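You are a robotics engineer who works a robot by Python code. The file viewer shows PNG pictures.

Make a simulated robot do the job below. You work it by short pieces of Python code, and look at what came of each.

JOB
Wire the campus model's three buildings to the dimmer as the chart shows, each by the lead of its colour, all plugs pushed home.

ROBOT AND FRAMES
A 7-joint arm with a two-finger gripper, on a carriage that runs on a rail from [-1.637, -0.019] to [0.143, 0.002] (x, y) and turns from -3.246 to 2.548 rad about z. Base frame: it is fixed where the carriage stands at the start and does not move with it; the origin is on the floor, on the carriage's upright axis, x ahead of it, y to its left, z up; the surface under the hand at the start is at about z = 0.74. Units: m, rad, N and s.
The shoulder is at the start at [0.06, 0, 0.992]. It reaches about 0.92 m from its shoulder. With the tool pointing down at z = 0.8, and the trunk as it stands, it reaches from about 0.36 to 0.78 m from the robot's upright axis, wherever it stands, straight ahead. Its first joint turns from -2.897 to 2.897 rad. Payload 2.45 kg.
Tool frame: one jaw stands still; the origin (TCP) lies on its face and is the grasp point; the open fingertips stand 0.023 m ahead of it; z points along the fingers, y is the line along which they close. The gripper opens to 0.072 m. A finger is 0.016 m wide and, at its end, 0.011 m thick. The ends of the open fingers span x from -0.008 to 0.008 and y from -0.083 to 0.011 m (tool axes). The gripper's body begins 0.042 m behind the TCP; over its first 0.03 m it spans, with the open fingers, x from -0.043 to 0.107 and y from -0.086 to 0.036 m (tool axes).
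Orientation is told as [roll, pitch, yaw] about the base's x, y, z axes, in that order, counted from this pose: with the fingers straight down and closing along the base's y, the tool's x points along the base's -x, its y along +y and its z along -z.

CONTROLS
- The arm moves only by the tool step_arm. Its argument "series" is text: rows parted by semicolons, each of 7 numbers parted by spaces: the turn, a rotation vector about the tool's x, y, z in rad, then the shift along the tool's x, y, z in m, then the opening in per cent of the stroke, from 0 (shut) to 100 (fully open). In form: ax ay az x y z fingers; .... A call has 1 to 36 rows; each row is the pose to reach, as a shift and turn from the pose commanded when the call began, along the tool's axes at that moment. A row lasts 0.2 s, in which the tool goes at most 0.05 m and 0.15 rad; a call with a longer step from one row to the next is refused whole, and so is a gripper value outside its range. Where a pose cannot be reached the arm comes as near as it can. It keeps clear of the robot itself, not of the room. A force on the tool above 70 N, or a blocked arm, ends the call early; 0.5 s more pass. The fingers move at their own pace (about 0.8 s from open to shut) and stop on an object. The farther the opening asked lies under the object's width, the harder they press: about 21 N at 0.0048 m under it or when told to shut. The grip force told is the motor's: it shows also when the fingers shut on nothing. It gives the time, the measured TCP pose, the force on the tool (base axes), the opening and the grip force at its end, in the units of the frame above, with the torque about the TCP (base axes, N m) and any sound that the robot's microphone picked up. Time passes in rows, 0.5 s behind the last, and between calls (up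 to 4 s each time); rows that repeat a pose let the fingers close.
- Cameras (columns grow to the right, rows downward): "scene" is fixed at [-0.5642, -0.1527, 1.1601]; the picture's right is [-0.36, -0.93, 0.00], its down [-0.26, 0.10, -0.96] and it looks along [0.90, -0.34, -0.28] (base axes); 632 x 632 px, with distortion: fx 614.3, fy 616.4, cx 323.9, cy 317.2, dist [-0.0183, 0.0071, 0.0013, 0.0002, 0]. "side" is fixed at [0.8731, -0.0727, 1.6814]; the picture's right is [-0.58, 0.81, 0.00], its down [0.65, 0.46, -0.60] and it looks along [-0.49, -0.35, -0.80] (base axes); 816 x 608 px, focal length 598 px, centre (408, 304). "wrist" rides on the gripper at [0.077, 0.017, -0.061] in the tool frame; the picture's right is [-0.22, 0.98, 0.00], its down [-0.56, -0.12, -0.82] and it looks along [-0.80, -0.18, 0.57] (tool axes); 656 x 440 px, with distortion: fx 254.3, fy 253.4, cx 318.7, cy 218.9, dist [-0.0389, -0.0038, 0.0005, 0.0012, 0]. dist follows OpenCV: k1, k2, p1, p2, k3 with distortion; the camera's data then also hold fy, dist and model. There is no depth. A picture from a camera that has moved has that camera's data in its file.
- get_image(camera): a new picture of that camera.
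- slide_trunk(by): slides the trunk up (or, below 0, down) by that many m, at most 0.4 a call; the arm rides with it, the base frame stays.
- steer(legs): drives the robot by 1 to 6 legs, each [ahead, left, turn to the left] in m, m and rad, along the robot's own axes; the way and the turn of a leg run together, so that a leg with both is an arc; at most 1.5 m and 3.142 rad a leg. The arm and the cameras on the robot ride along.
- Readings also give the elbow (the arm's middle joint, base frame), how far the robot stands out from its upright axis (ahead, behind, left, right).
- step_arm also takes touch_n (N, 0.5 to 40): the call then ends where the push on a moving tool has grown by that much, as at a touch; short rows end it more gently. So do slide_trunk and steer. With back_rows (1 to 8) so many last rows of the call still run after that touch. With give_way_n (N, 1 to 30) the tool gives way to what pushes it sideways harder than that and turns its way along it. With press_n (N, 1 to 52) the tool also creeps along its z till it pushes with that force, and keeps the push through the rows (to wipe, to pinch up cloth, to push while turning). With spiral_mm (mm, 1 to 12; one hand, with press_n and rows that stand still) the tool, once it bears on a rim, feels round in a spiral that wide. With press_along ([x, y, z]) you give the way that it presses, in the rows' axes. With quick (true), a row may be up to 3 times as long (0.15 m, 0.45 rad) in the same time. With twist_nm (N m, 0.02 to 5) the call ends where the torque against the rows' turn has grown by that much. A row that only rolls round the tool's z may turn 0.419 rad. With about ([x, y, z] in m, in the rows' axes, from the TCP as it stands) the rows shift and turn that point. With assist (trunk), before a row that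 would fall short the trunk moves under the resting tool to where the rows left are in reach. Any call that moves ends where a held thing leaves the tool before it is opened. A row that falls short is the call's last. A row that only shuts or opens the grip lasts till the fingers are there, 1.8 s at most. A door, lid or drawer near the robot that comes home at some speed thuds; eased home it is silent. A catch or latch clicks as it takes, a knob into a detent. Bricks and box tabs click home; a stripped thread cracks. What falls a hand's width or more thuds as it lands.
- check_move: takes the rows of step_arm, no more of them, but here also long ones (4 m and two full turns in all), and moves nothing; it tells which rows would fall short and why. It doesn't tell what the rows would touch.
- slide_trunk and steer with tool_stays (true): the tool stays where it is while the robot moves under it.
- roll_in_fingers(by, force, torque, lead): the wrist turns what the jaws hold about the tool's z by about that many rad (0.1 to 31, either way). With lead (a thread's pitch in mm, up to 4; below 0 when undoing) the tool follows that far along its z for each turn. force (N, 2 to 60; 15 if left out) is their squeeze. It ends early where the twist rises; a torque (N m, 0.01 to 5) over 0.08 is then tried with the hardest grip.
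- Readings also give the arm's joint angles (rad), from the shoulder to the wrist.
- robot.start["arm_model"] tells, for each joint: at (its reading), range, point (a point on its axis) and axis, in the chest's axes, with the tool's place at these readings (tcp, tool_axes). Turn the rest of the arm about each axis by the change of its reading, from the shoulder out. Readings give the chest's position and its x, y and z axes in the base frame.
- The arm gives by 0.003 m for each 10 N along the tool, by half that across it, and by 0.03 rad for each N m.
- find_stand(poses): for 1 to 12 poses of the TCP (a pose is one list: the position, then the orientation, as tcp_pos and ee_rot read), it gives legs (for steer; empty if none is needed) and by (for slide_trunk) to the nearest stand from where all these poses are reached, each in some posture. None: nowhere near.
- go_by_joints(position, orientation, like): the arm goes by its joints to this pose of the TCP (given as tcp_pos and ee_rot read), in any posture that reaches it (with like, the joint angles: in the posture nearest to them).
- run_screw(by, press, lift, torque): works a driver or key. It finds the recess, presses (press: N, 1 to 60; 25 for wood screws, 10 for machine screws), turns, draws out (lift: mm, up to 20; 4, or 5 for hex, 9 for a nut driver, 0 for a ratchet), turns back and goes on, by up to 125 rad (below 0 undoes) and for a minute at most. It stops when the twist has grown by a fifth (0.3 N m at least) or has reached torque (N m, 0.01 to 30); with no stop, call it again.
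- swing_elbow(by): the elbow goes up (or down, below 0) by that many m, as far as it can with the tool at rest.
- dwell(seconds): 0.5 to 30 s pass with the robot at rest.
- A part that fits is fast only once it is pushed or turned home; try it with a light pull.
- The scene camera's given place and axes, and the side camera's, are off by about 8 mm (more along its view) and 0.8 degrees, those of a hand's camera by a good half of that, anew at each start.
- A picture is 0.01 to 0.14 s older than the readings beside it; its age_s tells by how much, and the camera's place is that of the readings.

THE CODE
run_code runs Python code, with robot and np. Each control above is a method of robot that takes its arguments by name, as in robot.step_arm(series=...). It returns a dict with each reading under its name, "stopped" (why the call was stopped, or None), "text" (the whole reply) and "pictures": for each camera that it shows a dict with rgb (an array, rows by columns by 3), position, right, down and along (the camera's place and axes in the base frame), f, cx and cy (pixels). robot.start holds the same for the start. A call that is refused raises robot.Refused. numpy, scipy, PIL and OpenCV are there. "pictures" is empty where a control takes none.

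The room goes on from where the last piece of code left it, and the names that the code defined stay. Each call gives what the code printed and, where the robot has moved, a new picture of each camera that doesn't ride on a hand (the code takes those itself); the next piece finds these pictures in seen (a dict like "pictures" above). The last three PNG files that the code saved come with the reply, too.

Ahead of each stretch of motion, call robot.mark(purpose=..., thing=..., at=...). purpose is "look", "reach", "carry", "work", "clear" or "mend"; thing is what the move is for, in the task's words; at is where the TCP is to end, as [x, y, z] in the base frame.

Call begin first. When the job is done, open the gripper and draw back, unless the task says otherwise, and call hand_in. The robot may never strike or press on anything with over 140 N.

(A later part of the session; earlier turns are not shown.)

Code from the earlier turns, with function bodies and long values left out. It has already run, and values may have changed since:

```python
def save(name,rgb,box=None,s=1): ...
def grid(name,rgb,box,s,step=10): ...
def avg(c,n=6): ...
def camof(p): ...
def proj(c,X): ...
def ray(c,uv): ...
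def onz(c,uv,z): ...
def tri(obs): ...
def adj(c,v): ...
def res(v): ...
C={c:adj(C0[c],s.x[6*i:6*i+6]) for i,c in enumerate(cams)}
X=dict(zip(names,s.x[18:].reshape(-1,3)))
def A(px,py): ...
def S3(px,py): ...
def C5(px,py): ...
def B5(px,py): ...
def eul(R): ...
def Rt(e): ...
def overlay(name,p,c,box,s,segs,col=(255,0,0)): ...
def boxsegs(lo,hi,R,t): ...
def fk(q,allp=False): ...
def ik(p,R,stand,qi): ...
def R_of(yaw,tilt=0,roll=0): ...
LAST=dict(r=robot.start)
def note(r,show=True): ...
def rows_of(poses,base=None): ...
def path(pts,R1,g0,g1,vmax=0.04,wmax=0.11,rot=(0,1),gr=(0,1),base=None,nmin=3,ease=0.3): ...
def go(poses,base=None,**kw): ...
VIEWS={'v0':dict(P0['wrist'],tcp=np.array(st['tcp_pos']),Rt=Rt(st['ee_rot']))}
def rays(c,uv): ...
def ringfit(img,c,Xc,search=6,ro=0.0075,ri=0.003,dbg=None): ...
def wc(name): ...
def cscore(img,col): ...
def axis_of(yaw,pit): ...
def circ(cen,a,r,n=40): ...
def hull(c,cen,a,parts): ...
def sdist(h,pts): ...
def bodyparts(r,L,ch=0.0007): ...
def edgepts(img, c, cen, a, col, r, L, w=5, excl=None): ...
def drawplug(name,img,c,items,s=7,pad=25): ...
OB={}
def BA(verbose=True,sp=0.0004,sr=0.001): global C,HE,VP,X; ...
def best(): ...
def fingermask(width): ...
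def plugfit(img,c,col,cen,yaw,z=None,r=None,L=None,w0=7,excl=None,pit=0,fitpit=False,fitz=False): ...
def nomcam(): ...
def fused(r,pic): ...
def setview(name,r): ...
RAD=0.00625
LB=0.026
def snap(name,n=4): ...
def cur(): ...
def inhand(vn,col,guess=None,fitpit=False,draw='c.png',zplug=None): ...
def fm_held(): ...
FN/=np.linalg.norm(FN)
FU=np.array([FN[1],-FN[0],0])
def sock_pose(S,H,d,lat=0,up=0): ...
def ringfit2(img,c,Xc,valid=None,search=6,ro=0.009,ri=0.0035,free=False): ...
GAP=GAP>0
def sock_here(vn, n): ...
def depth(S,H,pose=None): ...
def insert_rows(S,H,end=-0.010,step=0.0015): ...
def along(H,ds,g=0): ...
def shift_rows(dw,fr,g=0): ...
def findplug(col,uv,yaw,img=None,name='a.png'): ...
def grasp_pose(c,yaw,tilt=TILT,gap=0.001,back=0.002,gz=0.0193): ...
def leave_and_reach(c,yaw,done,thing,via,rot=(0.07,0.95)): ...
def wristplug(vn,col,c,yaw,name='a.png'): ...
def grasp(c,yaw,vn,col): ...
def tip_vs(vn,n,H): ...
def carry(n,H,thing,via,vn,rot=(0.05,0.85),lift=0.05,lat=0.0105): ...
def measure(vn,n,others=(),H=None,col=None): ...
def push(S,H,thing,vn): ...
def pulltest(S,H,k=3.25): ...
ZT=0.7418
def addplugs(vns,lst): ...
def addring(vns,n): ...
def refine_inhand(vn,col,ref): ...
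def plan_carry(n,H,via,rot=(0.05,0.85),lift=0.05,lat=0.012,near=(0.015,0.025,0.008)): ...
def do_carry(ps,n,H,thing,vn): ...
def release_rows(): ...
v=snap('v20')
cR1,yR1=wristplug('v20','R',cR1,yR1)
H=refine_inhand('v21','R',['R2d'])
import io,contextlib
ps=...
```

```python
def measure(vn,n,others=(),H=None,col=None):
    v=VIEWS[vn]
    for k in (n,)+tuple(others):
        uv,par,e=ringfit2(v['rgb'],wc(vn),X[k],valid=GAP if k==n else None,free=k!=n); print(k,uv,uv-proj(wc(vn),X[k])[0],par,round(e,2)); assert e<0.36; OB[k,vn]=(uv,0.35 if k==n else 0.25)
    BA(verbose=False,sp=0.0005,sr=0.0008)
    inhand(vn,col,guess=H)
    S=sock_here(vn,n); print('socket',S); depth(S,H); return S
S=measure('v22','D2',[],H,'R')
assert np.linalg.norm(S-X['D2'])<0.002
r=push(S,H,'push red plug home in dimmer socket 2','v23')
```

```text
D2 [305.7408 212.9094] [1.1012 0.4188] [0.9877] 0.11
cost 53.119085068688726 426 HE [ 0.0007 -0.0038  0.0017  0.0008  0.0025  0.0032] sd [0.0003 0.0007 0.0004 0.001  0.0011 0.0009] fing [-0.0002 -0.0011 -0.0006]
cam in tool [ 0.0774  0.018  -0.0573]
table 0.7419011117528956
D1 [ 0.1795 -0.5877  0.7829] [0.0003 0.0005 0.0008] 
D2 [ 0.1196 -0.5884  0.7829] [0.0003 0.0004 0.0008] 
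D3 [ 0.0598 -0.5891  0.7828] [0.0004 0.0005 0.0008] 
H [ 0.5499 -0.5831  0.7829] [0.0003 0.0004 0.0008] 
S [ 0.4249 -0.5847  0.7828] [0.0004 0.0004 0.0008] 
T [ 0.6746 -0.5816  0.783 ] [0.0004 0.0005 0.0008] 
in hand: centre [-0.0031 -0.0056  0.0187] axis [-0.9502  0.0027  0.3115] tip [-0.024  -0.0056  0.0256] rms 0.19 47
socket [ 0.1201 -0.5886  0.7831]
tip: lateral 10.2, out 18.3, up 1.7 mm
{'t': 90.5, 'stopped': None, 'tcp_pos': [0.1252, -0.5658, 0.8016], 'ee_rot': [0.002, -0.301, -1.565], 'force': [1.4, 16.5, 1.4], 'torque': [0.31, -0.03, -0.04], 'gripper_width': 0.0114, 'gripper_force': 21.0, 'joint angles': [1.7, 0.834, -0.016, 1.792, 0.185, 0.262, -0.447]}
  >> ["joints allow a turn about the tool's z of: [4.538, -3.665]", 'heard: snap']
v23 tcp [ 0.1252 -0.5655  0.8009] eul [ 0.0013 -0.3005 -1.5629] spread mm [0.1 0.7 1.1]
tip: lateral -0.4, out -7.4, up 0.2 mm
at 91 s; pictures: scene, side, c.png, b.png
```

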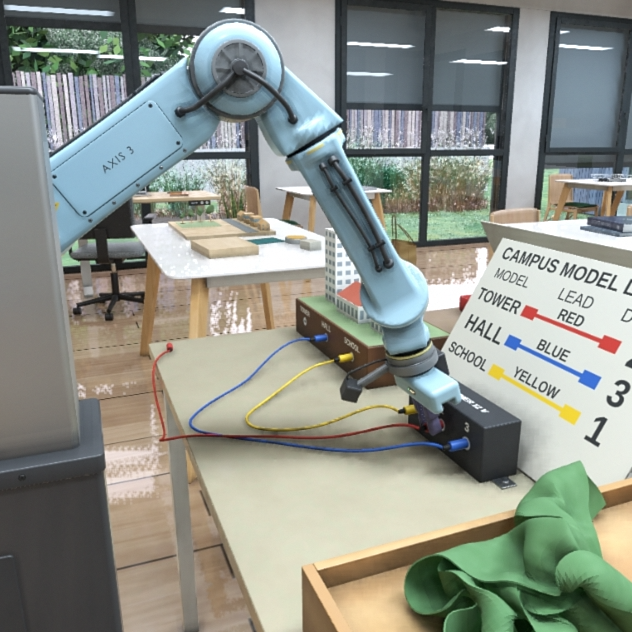

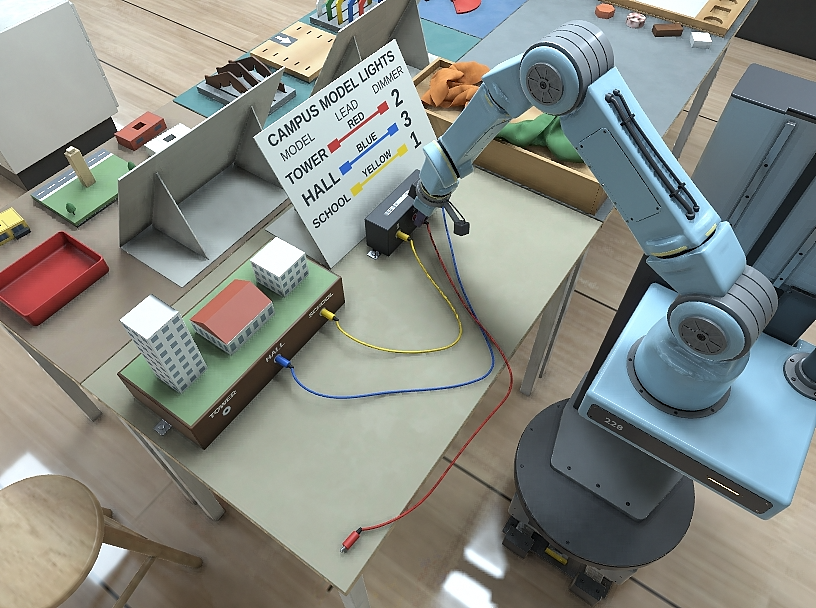

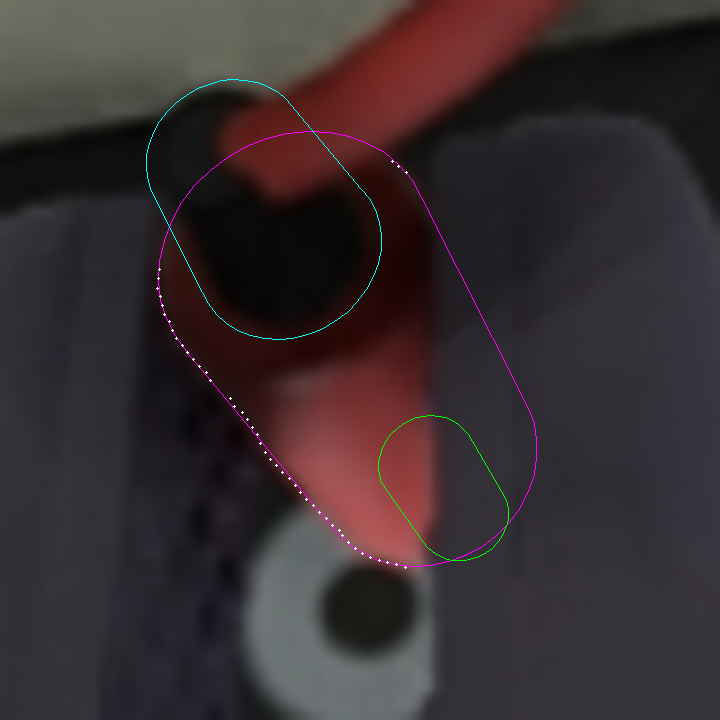

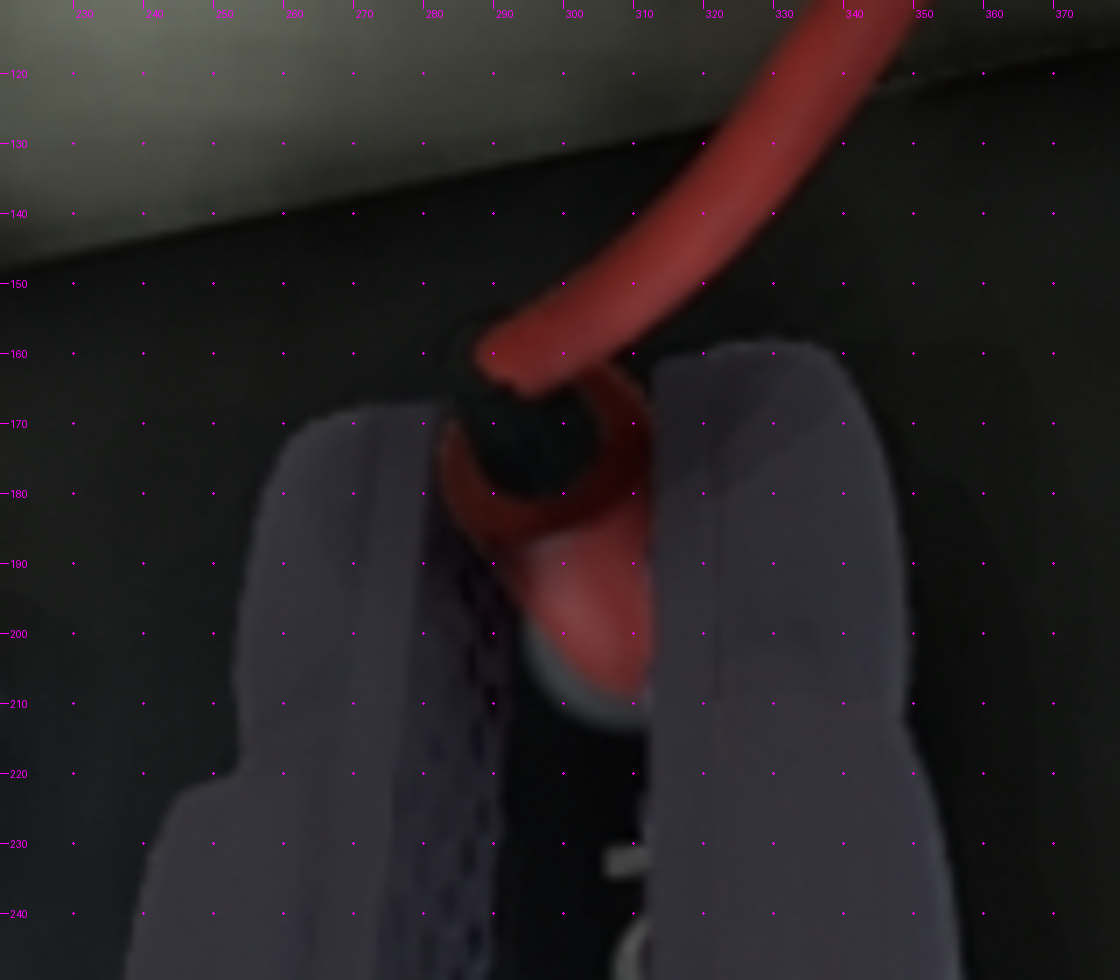

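```python
items=[]
for vn in ['v22','v23']:
    v=VIEWS[vn]
    for n,col in [('D1','Y'),('D3','B')]:
        it,yw,e=plugfit(v['rgb'],wc(vn),col,X[n]+FN*0.013,-1.558,z=X[n][2],r=RAD,L=LB,w0=5,fitz=True)
        d=it[0]-X[n]; print(vn,n,'centre rel socket: lat %.1f out %.1f up %.1f'%(d@FU*1e3,d@FN*1e3,d[2]*1e3),np.degrees(yw).round(1),round(e,2))
        OB['p'+n,vn]=(proj(wc(vn),it[0])[0],0.4); X['p'+n]=it[0]
        if vn=='v23': items.append(it)
save('a.png',VIEWS['v23']['rgb'],s=2)
BA(verbose=False,sp=0.001,sr=0.0008)
print(X['pD1']-X['D1'],X['pD3']-X['D3']); print('tip',tip_vs('v23','D2',H))
```

```text
v22 D1 centre rel socket: lat -0.2 out 15.5 up 1.5 -88.7 0.27
v22 D3 centre rel socket: lat 3.2 out 16.5 up 1.9 -91.0 0.22
v23 D1 centre rel socket: lat -0.9 out 15.1 up 1.5 -88.4 0.25
v23 D3 centre rel socket: lat 1.9 out 15.5 up 1.6 -90.3 0.21
cost 42.289163120318776 440 HE [ 0.0005 -0.0038  0.002   0.0008  0.0027  0.0031] sd [0.0003 0.0007 0.0006 0.0013 0.0015 0.0011] fing [-0.0002 -0.0012 -0.0006]
cam in tool [ 0.0772  0.0178 -0.0572]
table 0.741924136408271
D1 [ 0.1795 -0.5881  0.7828] [0.0004 0.0006 0.0009] 
D2 [ 0.1196 -0.5888  0.7828] [0.0005 0.0006 0.0009] 
D3 [ 0.0597 -0.5896  0.7827] [0.0006 0.0007 0.0009] 
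H [ 0.5498 -0.5833  0.7828] [0.0005 0.0006 0.0009] 
S [ 0.4249 -0.5849  0.7827] [0.0005 0.0006 0.0009] 
T [ 0.6747 -0.5817  0.783 ] [0.0006 0.0007 0.0009] 
[-0.0002  0.0127  0.0001] [0.0007 0.0144 0.0008]
tip [ 0.2077 -7.1784  0.5869]
at 91 s; pictures: a.png
```

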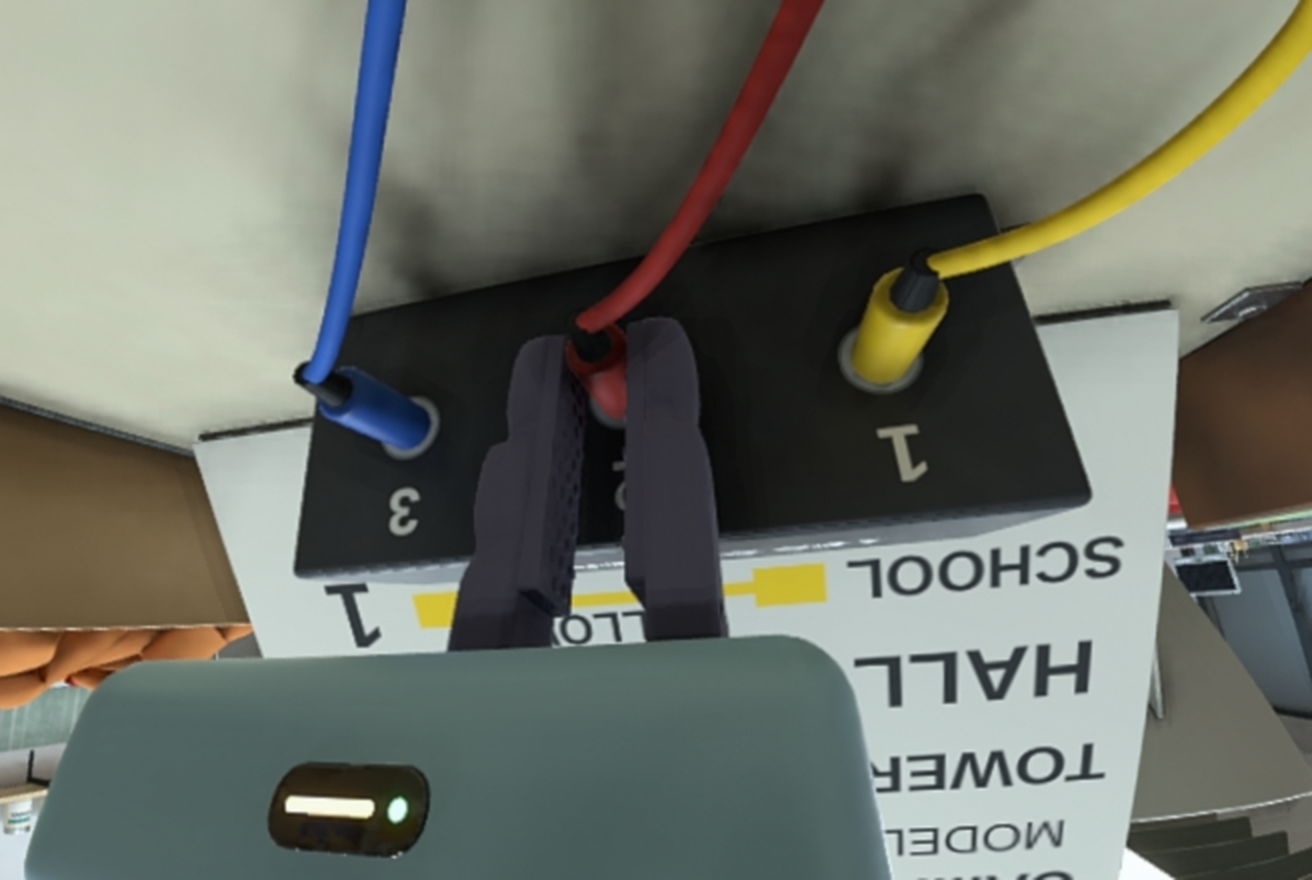

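```python
sc=avg('scene',8)['rgb']
def seated(n): return (X[n]+FN*0.013,-FN,RAD,LB,None)
drawplug('a.png',sc,C['scene'],[seated('D1'),seated('D2'),seated('D3')],s=10,pad=18)
grid('b.png',sc,(395,395,475,460),14,5)
```

```text
at 91 s; pictures: a.png, b.png
```

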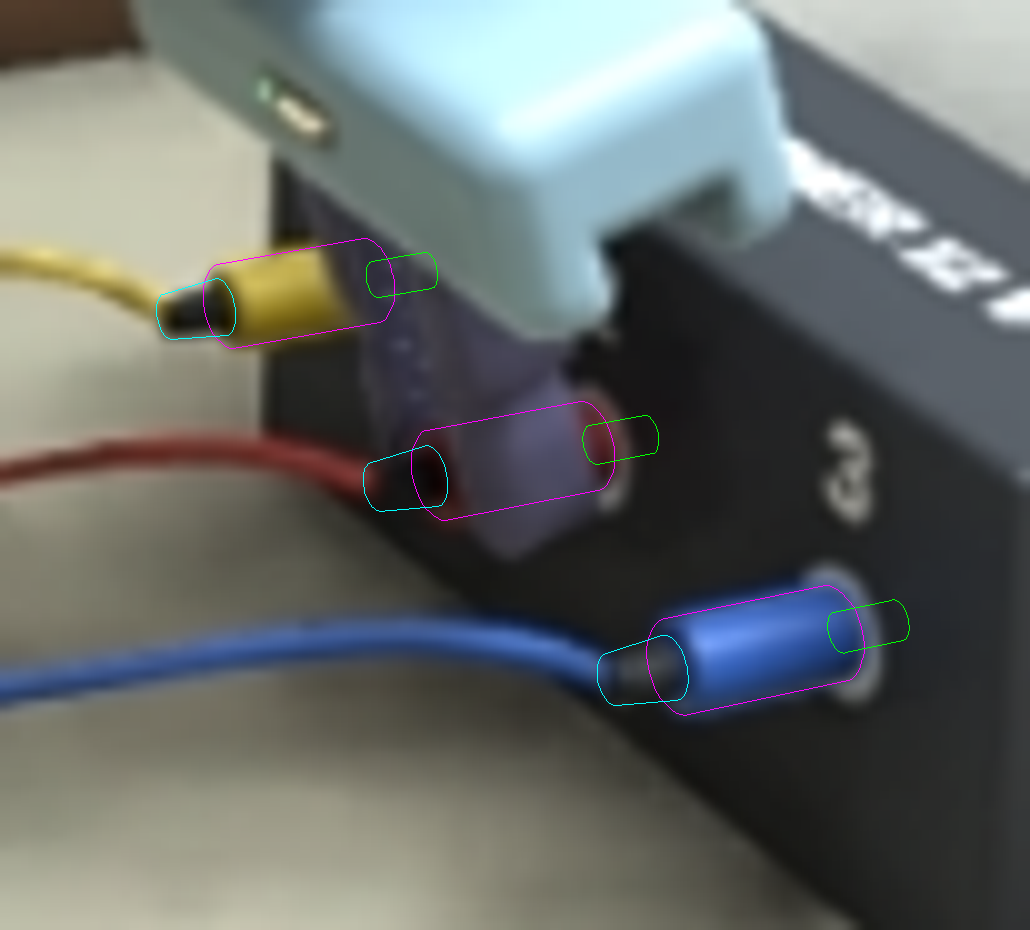

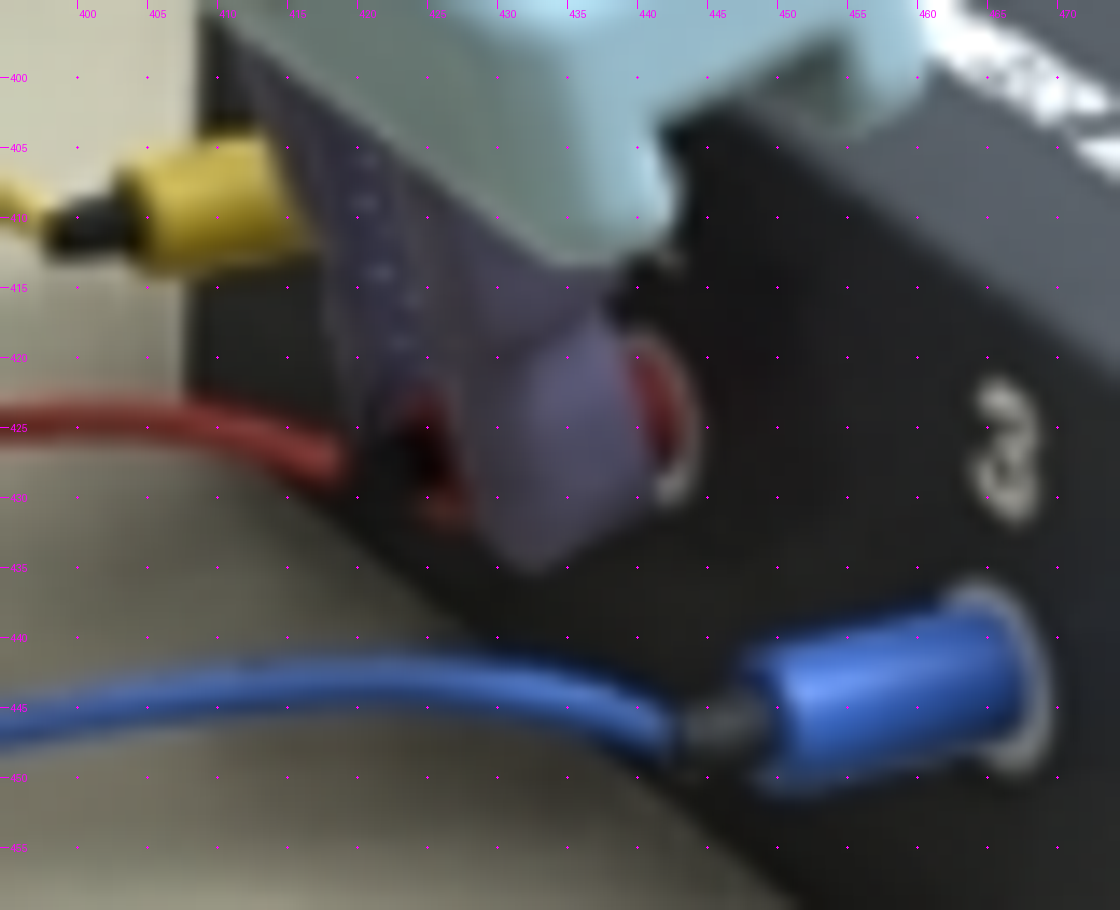

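```python
r=pulltest(S,H,k=2.55)
sd=avg('side')['rgb']
cR2,yR2=findplug('R',(350,540),-0.05,sd)
grid('b.png',sd,(280,320,540,570),4)
```

```text
{'t': 91.6, 'stopped': None, 'tcp_pos': [0.1253, -0.5654, 0.8011], 'ee_rot': [-0.001, -0.317, -1.56], 'force': [0.2, 0.6, 2.1], 'torque': [0.0, 0.03, -0.01], 'gripper_width': 0.0114, 'gripper_force': 21.2, 'joint angles': [1.709, 0.829, -0.005, 1.808, 0.194, 0.227, -0.445]}
  >> ['mean force: [-0.21, 0.36, 1.83]', "joints allow a turn about the tool's z of: [4.538, -3.665]"]
tip: lateral -0.7, out -8.0, up 0.7 mm
plug [ 0.7103 -0.2909  0.748 ] yaw -4.7 rms 0.16 43
at 92 s; pictures: scene, side, a.png, b.png
```

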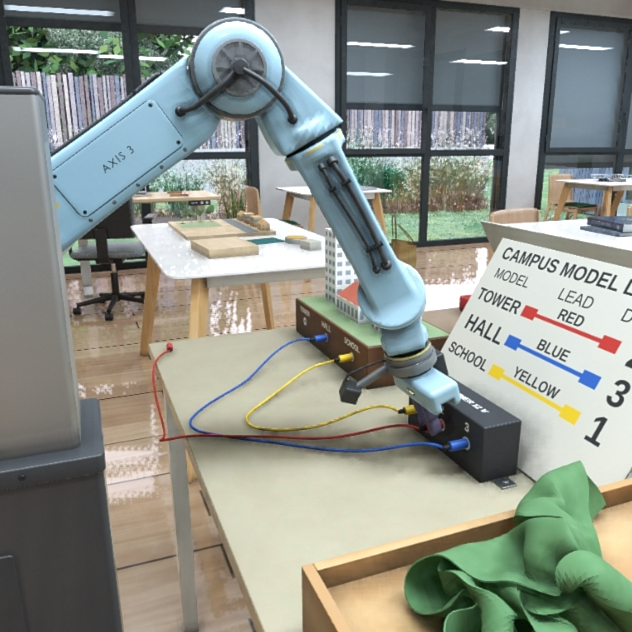

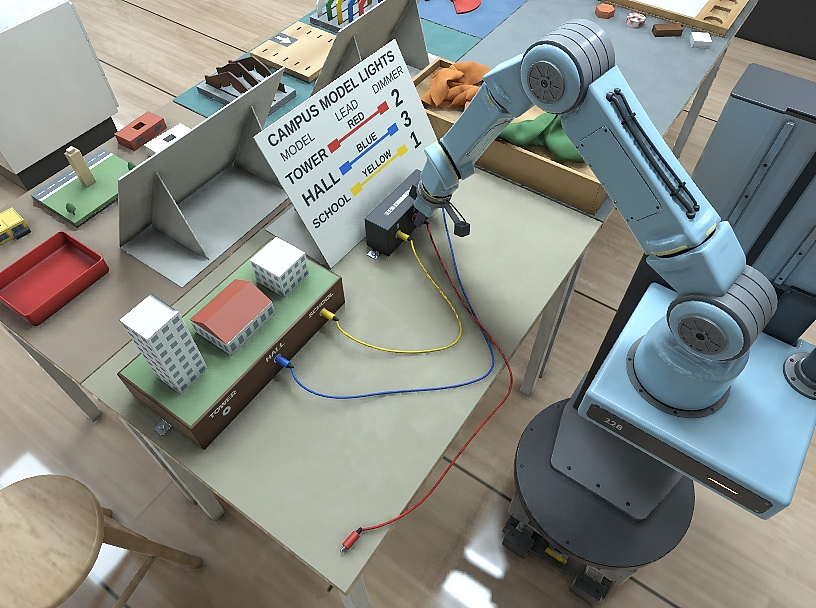

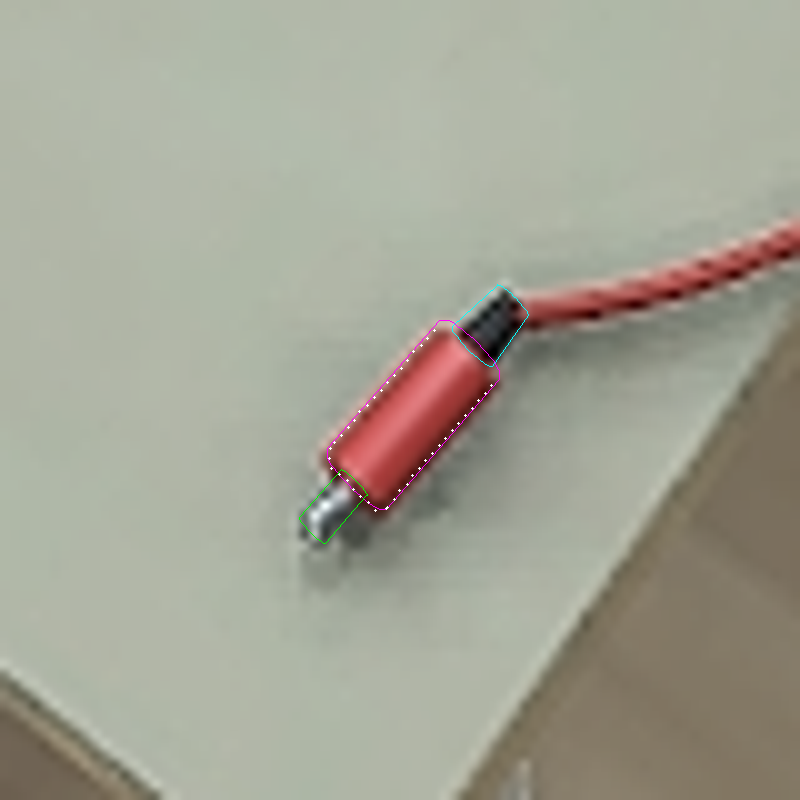

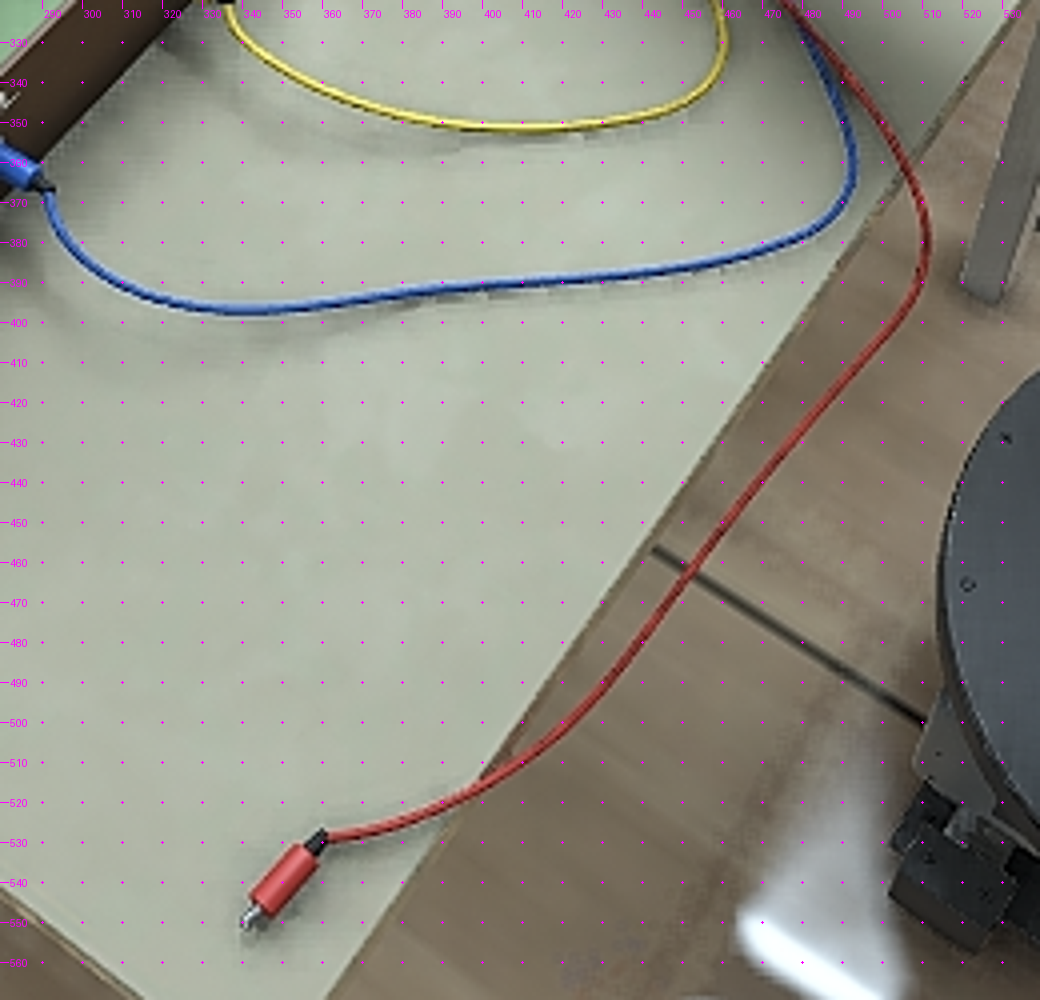

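```python
r=note(robot.step_arm(series=shift_rows(FN*0.0013,[1,1,1]))); depth(S,H)
```

```text
{'t': 92.3, 'stopped': None, 'tcp_pos': [0.1247, -0.5647, 0.8009], 'ee_rot': [-0.002, -0.32, -1.557], 'force': [0.5, -3.3, 1.5], 'torque': [-0.07, 0.04, 0.0], 'gripper_width': 0.0114, 'gripper_force': 20.3, 'joint angles': [1.714, 0.829, 0.0, 1.812, 0.195, 0.218, -0.447]}
  >> ['mean force: [0.66, -3.37, 2.53]', "joints allow a turn about the tool's z of: [4.538, -3.665]"]
tip: lateral -1.0, out -7.8, up 0.5 mm
at 92 s; pictures: scene, side
```

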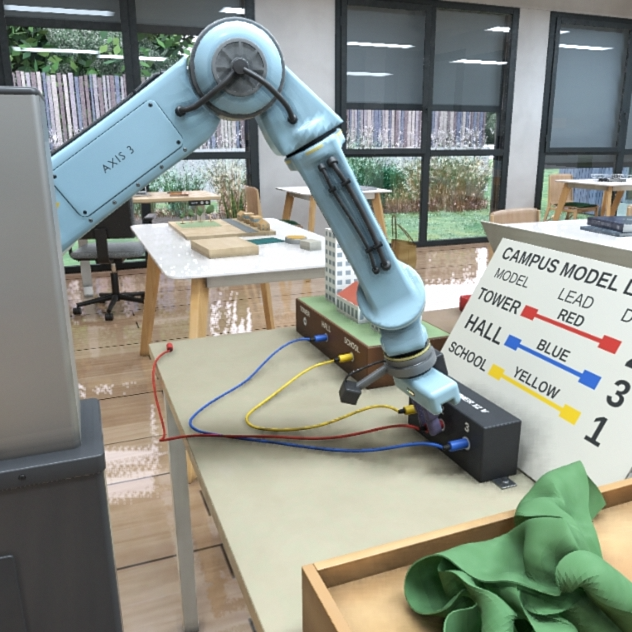

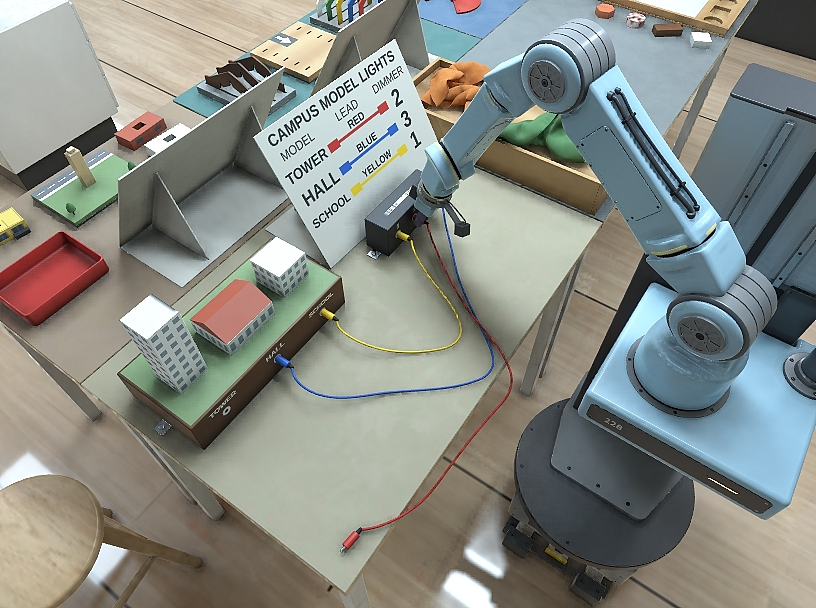

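```python
cR2=np.array([0.7112,-0.291,ZT+RAD]); yR2=np.radians(-4.5)
leave_and_reach(cR2,yR2,'red plug in dimmer socket 2','red lead, second plug',[(0.19,-0.525,0.885),(0.54,-0.40,0.87)],rot=(0.15,0.97))
v=snap('v24'); save('b.png',v['rgb'],s=2)
cR2,yR2=wristplug('v24','R',cR2,yR2)
drawplug('c.png',avg('scene',8)['rgb'],C['scene'],[seated('D1'),seated('D2'),seated('D3')],s=10,pad=18)
```

```text
{'t': 93.1, 'stopped': None, 'tcp_pos': [0.1281, -0.5653, 0.7982], 'ee_rot': [0.002, -0.312, -1.558], 'force': [0.0, 0.5, -0.1], 'torque': [-0.01, -0.02, 0.01], 'gripper_width': 0.0257, 'gripper_force': 0.0, 'joint angles': [1.707, 0.831, -0.002, 1.808, 0.194, 0.23, -0.445]}
  >> ["joints allow a turn about the tool's z of: [4.538, -3.665]"]
20 every row is in reach
{'t': 97.5, 'stopped': None, 'tcp_pos': [0.6974, -0.2792, 0.8014], 'ee_rot': [-0.004, -0.308, -0.085], 'force': [-0.1, 0.3, -0.6], 'torque': [0.02, 0.01, -0.03], 'gripper_width': 0.0257, 'gripper_force': 0.0, 'joint angles': [0.698, 0.85, 0.202, 1.777, -0.112, 0.29, -0.534]}
  >> ["joints allow a turn about the tool's z of: [4.887, -3.316]"]
[ 0.6953 -0.2796  0.8006]
v24 tcp [ 0.6964 -0.2805  0.8007] eul [-0.0046 -0.3083 -0.0843] spread mm [1.1 1.3 1. ]
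free size [ 0.711  -0.2909  0.748 ] -5.1 [0.0062 0.0262] 0.14
at 98 s; pictures: scene, side, b.png, a.png, c.png
```

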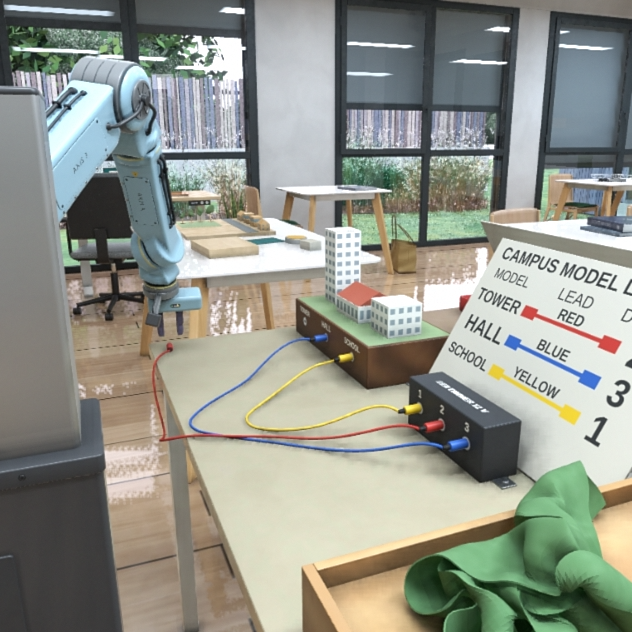

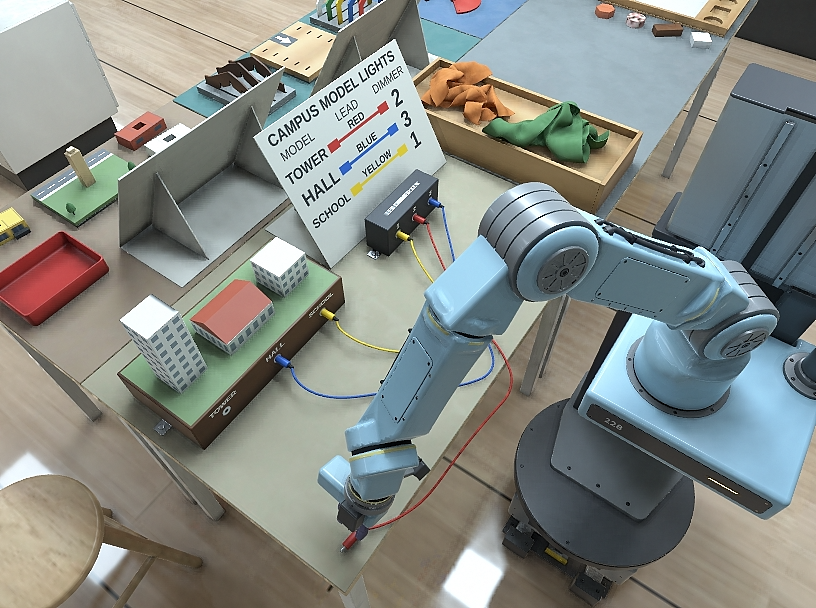

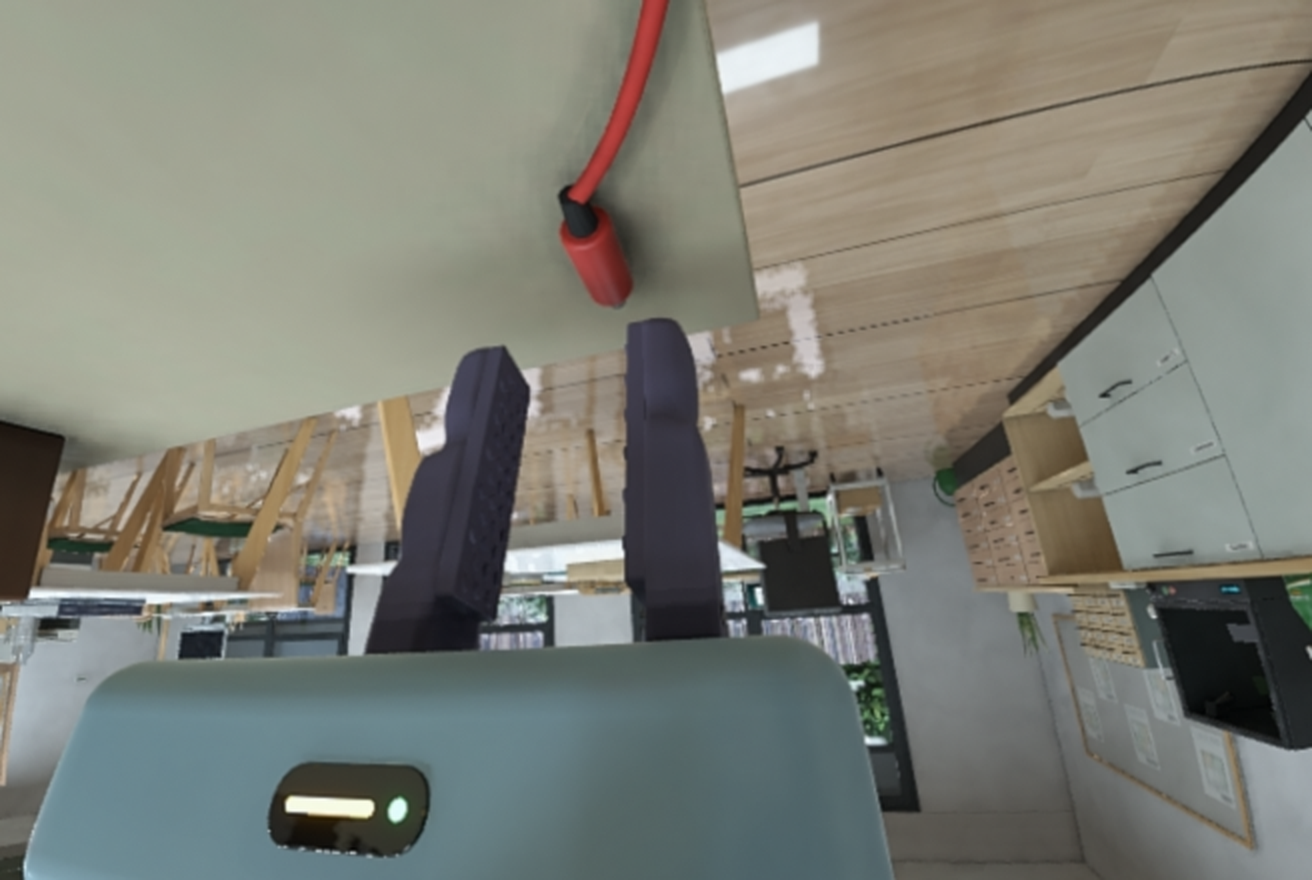

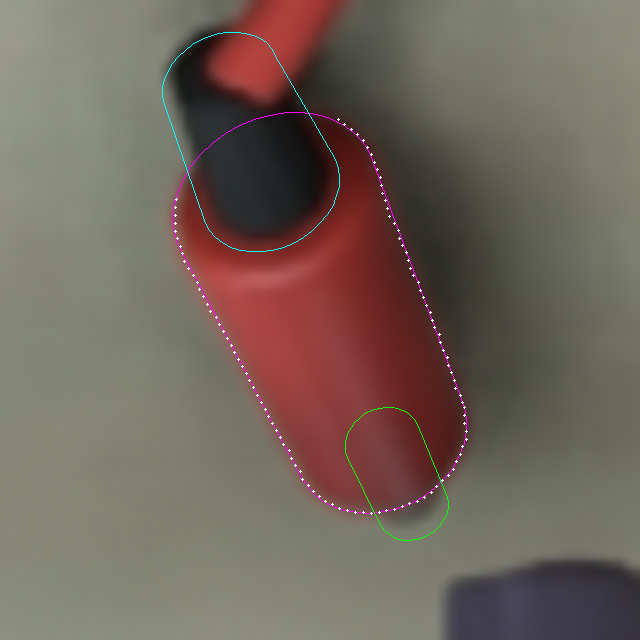

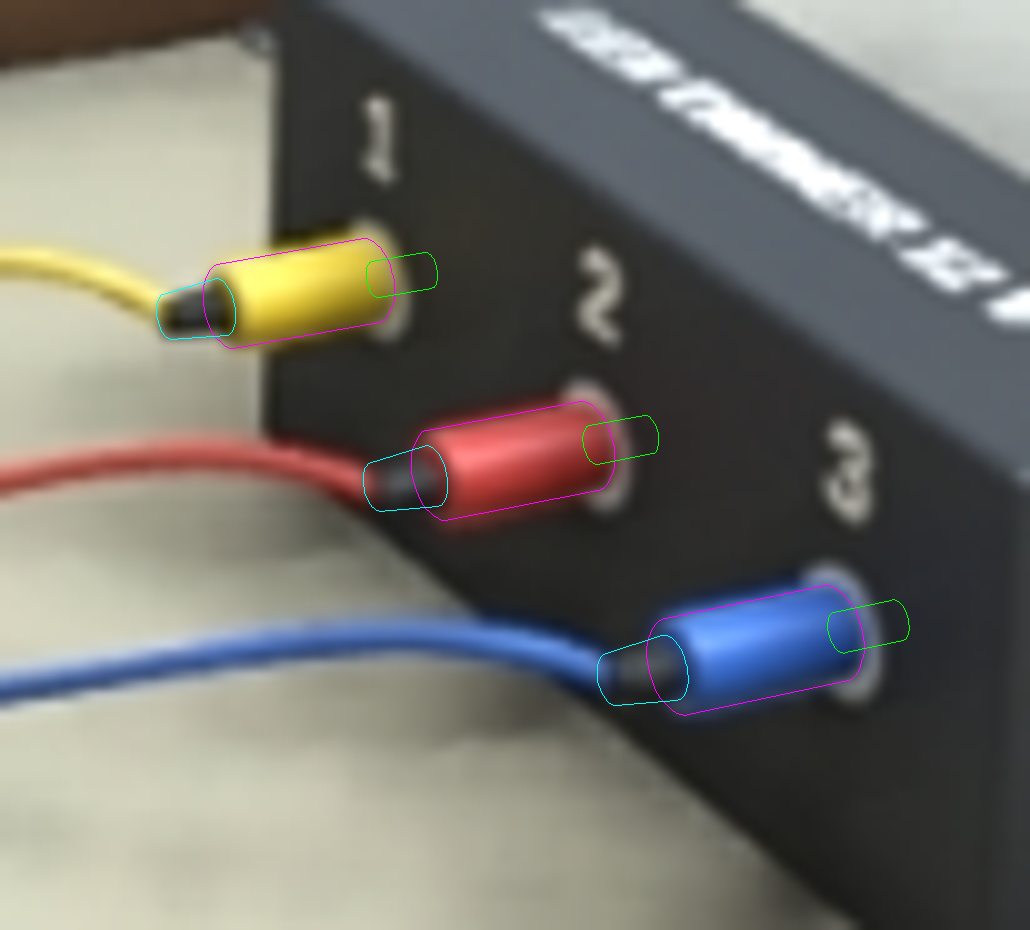

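```python
H=grasp(cR2,yR2,'v25','R')
ps=plan_carry('T',H,[(0.705,-0.37,0.835),(0.70,-0.47,0.82)],near=(0.003,0.025,0.006),rot=(0.05,0.92),lift=0.045)
print(robot.check_move(series=rows_of(ps+[(*sock_pose(X['T'],H,-0.017),0)]))['text'])
```

```text
{'t': 100.0, 'stopped': None, 'tcp_pos': [0.7038, -0.2837, 0.7646], 'ee_rot': [0.001, -0.32, -0.086], 'force': [-0.1, -0.5, 0.4], 'torque': [-0.02, -0.01, 0.01], 'gripper_width': 0.0116, 'gripper_force': 20.7, 'joint angles': [0.698, 0.932, 0.204, 1.738, -0.103, 0.232, -0.527]}
  >> ['mean force: [-0.05, 0.17, 0.15]', "joints allow a turn about the tool's z of: [4.887, -3.316]"]
aim [ 0.7029 -0.2838  0.7656]
v25 tcp [ 0.7038 -0.2837  0.7654] eul [ 0.0012 -0.3201 -0.0851] spread mm [0.2 0.8 1.3]
in hand: centre [-0.002  -0.0062  0.019 ] axis [-0.9491 -0.0142  0.3146] tip [-0.0229 -0.0065  0.0259] rms 0.21 55
axis y -0.014187680650073526
21 every row is in reach
[ 0.7038 -0.2838  0.7672] -0.09 [ 0.7   0.93  0.21  1.74 -0.1   0.24 -0.53]
[ 0.7038 -0.2841  0.7724] -0.09 [ 0.7   0.92  0.21  1.74 -0.11  0.25 -0.53]
[ 0.7038 -0.2857  0.7809] -0.09 [ 0.71  0.9   0.21  1.74 -0.11  0.26 -0.53]
[ 0.7039 -0.2903  0.7921] -0.13 [ 0.7   0.88  0.19  1.74 -0.1   0.28 -0.51]
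[ 0.704  -0.3001  0.8041] -0.2 [ 0.68  0.86  0.16  1.72 -0.08  0.31 -0.47]
[ 0.7041 -0.3152  0.8142] -0.29 [ 0.67  0.85  0.12  1.7  -0.06  0.34 -0.42]
[ 0.7041 -0.3322  0.8206] -0.4 [ 0.64  0.85  0.06  1.66 -0.03  0.37 -0.35]
[ 0.704  -0.35    0.8244] -0.52 [ 0.61  0.86 -0.    1.62 -0.    0.4  -0.28]
[ 0.7038 -0.3681  0.8266] -0.65 [ 0.58  0.87 -0.07  1.58  0.02  0.43 -0.19]
[ 0.7034 -0.3863  0.8276] -0.79 [ 0.55  0.9  -0.15  1.53  0.04  0.47 -0.1 ]
[ 0.7029 -0.4045  0.8273] -0.92 [ 0.52  0.92 -0.22  1.48  0.06  0.52 -0.  ]
[ 0.7021 -0.4226  0.8259] -1.05 [ 0.5   0.96 -0.29  1.41  0.08  0.58  0.09]
[ 0.7011 -0.4406  0.8236] -1.18 [ 0.49  1.   -0.35  1.35  0.09  0.64  0.18]
[ 0.7    -0.4585  0.8204] -1.29 [ 0.49  1.05 -0.4   1.27  0.09  0.71  0.26]
[ 0.6985 -0.4762  0.8165] -1.4 [ 0.49  1.09 -0.45  1.19  0.09  0.78  0.33]
[ 0.6968 -0.4938  0.8121] -1.48 [ 0.51  1.14 -0.48  1.11  0.09  0.85  0.38]
[ 0.6952 -0.5088  0.8082] -1.54 [ 0.53  1.18 -0.5   1.04  0.08  0.9   0.42]
[ 0.6939 -0.5205  0.8051] -1.56 [ 0.55  1.21 -0.51  0.98  0.07  0.94  0.42]
[ 0.693  -0.5289  0.803 ] -1.56 [ 0.57  1.23 -0.51  0.94  0.07  0.95  0.41]
[ 0.6925 -0.5339  0.8018] -1.56 [ 0.58  1.24 -0.51  0.92  0.07  0.97  0.4 ]
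[ 0.6923 -0.5356  0.8013] -1.56 [ 0.58  1.24 -0.51  0.91  0.06  0.97  0.4 ]
every row is in reach
at 100 s; pictures: scene, side, c.png
```

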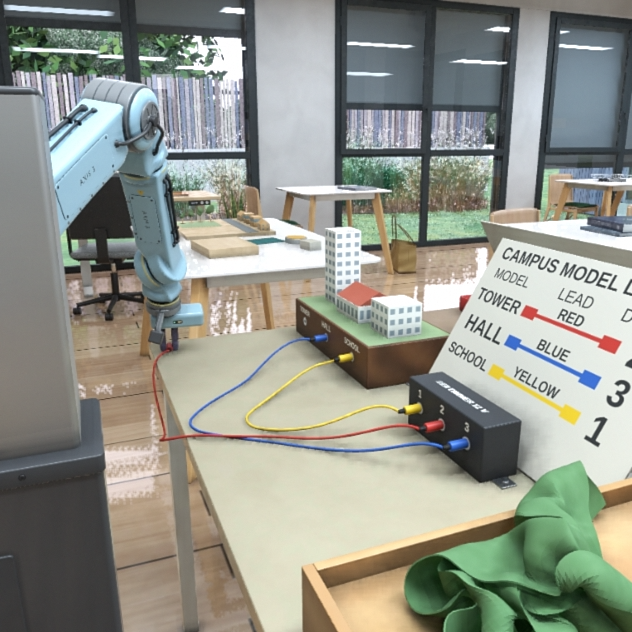

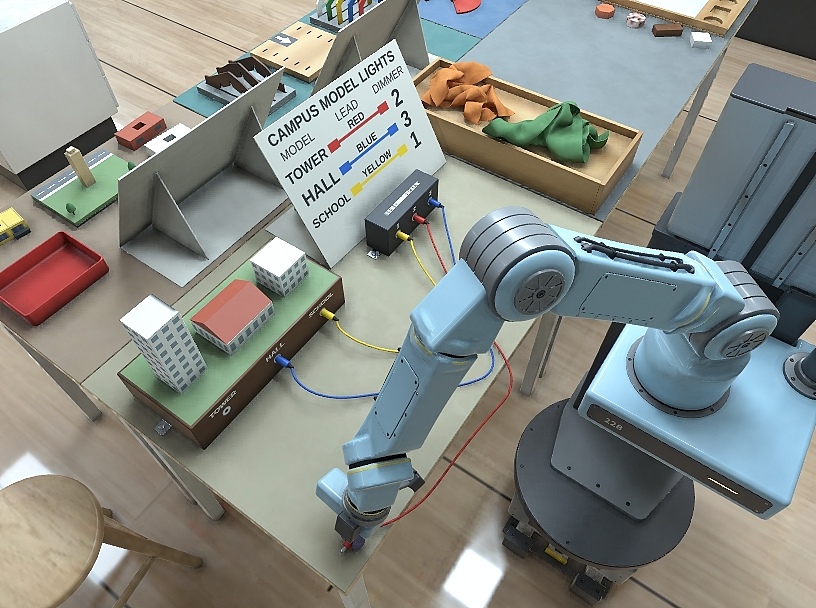

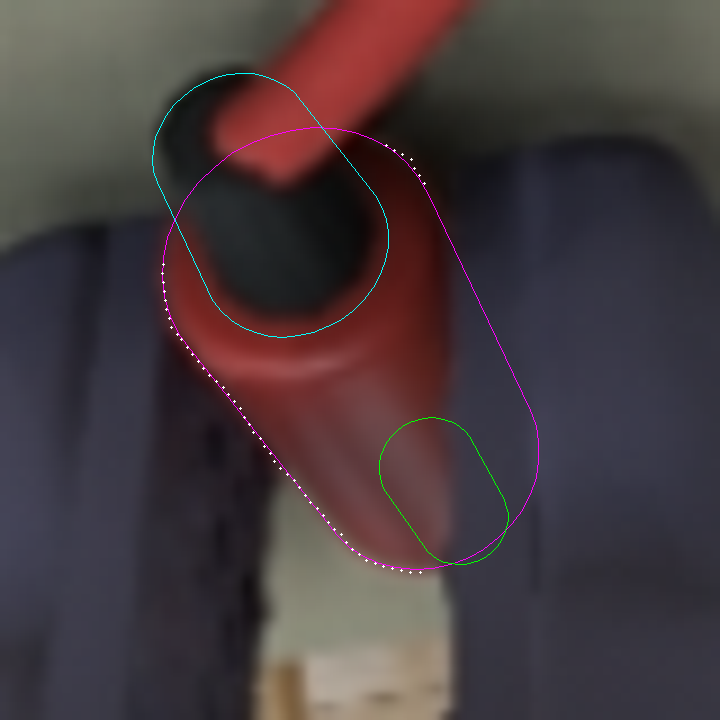

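```python
do_carry(ps,'T',H,'red plug to the tower socket','v26')
```

```text
{'t': 104.5, 'stopped': None, 'tcp_pos': [0.6908, -0.5359, 0.8007], 'ee_rot': [0.004, -0.318, -1.558], 'force': [-0.9, 0.6, 0.0], 'torque': [-0.03, -0.02, -0.01], 'gripper_width': 0.0116, 'gripper_force': 20.7, 'joint angles': [0.578, 1.239, -0.515, 0.92, 0.086, 0.967, 0.389]}
  >> ["joints allow a turn about the tool's z of: [2.967, -3.84]"]
aim [ 0.6923 -0.5356  0.8013]
v26 tcp [ 0.6909 -0.5362  0.801 ] eul [ 0.0037 -0.3177 -1.5582] spread mm [0.1 0.5 1. ]
at 104 s; pictures: scene, side, a.png, b.png
```

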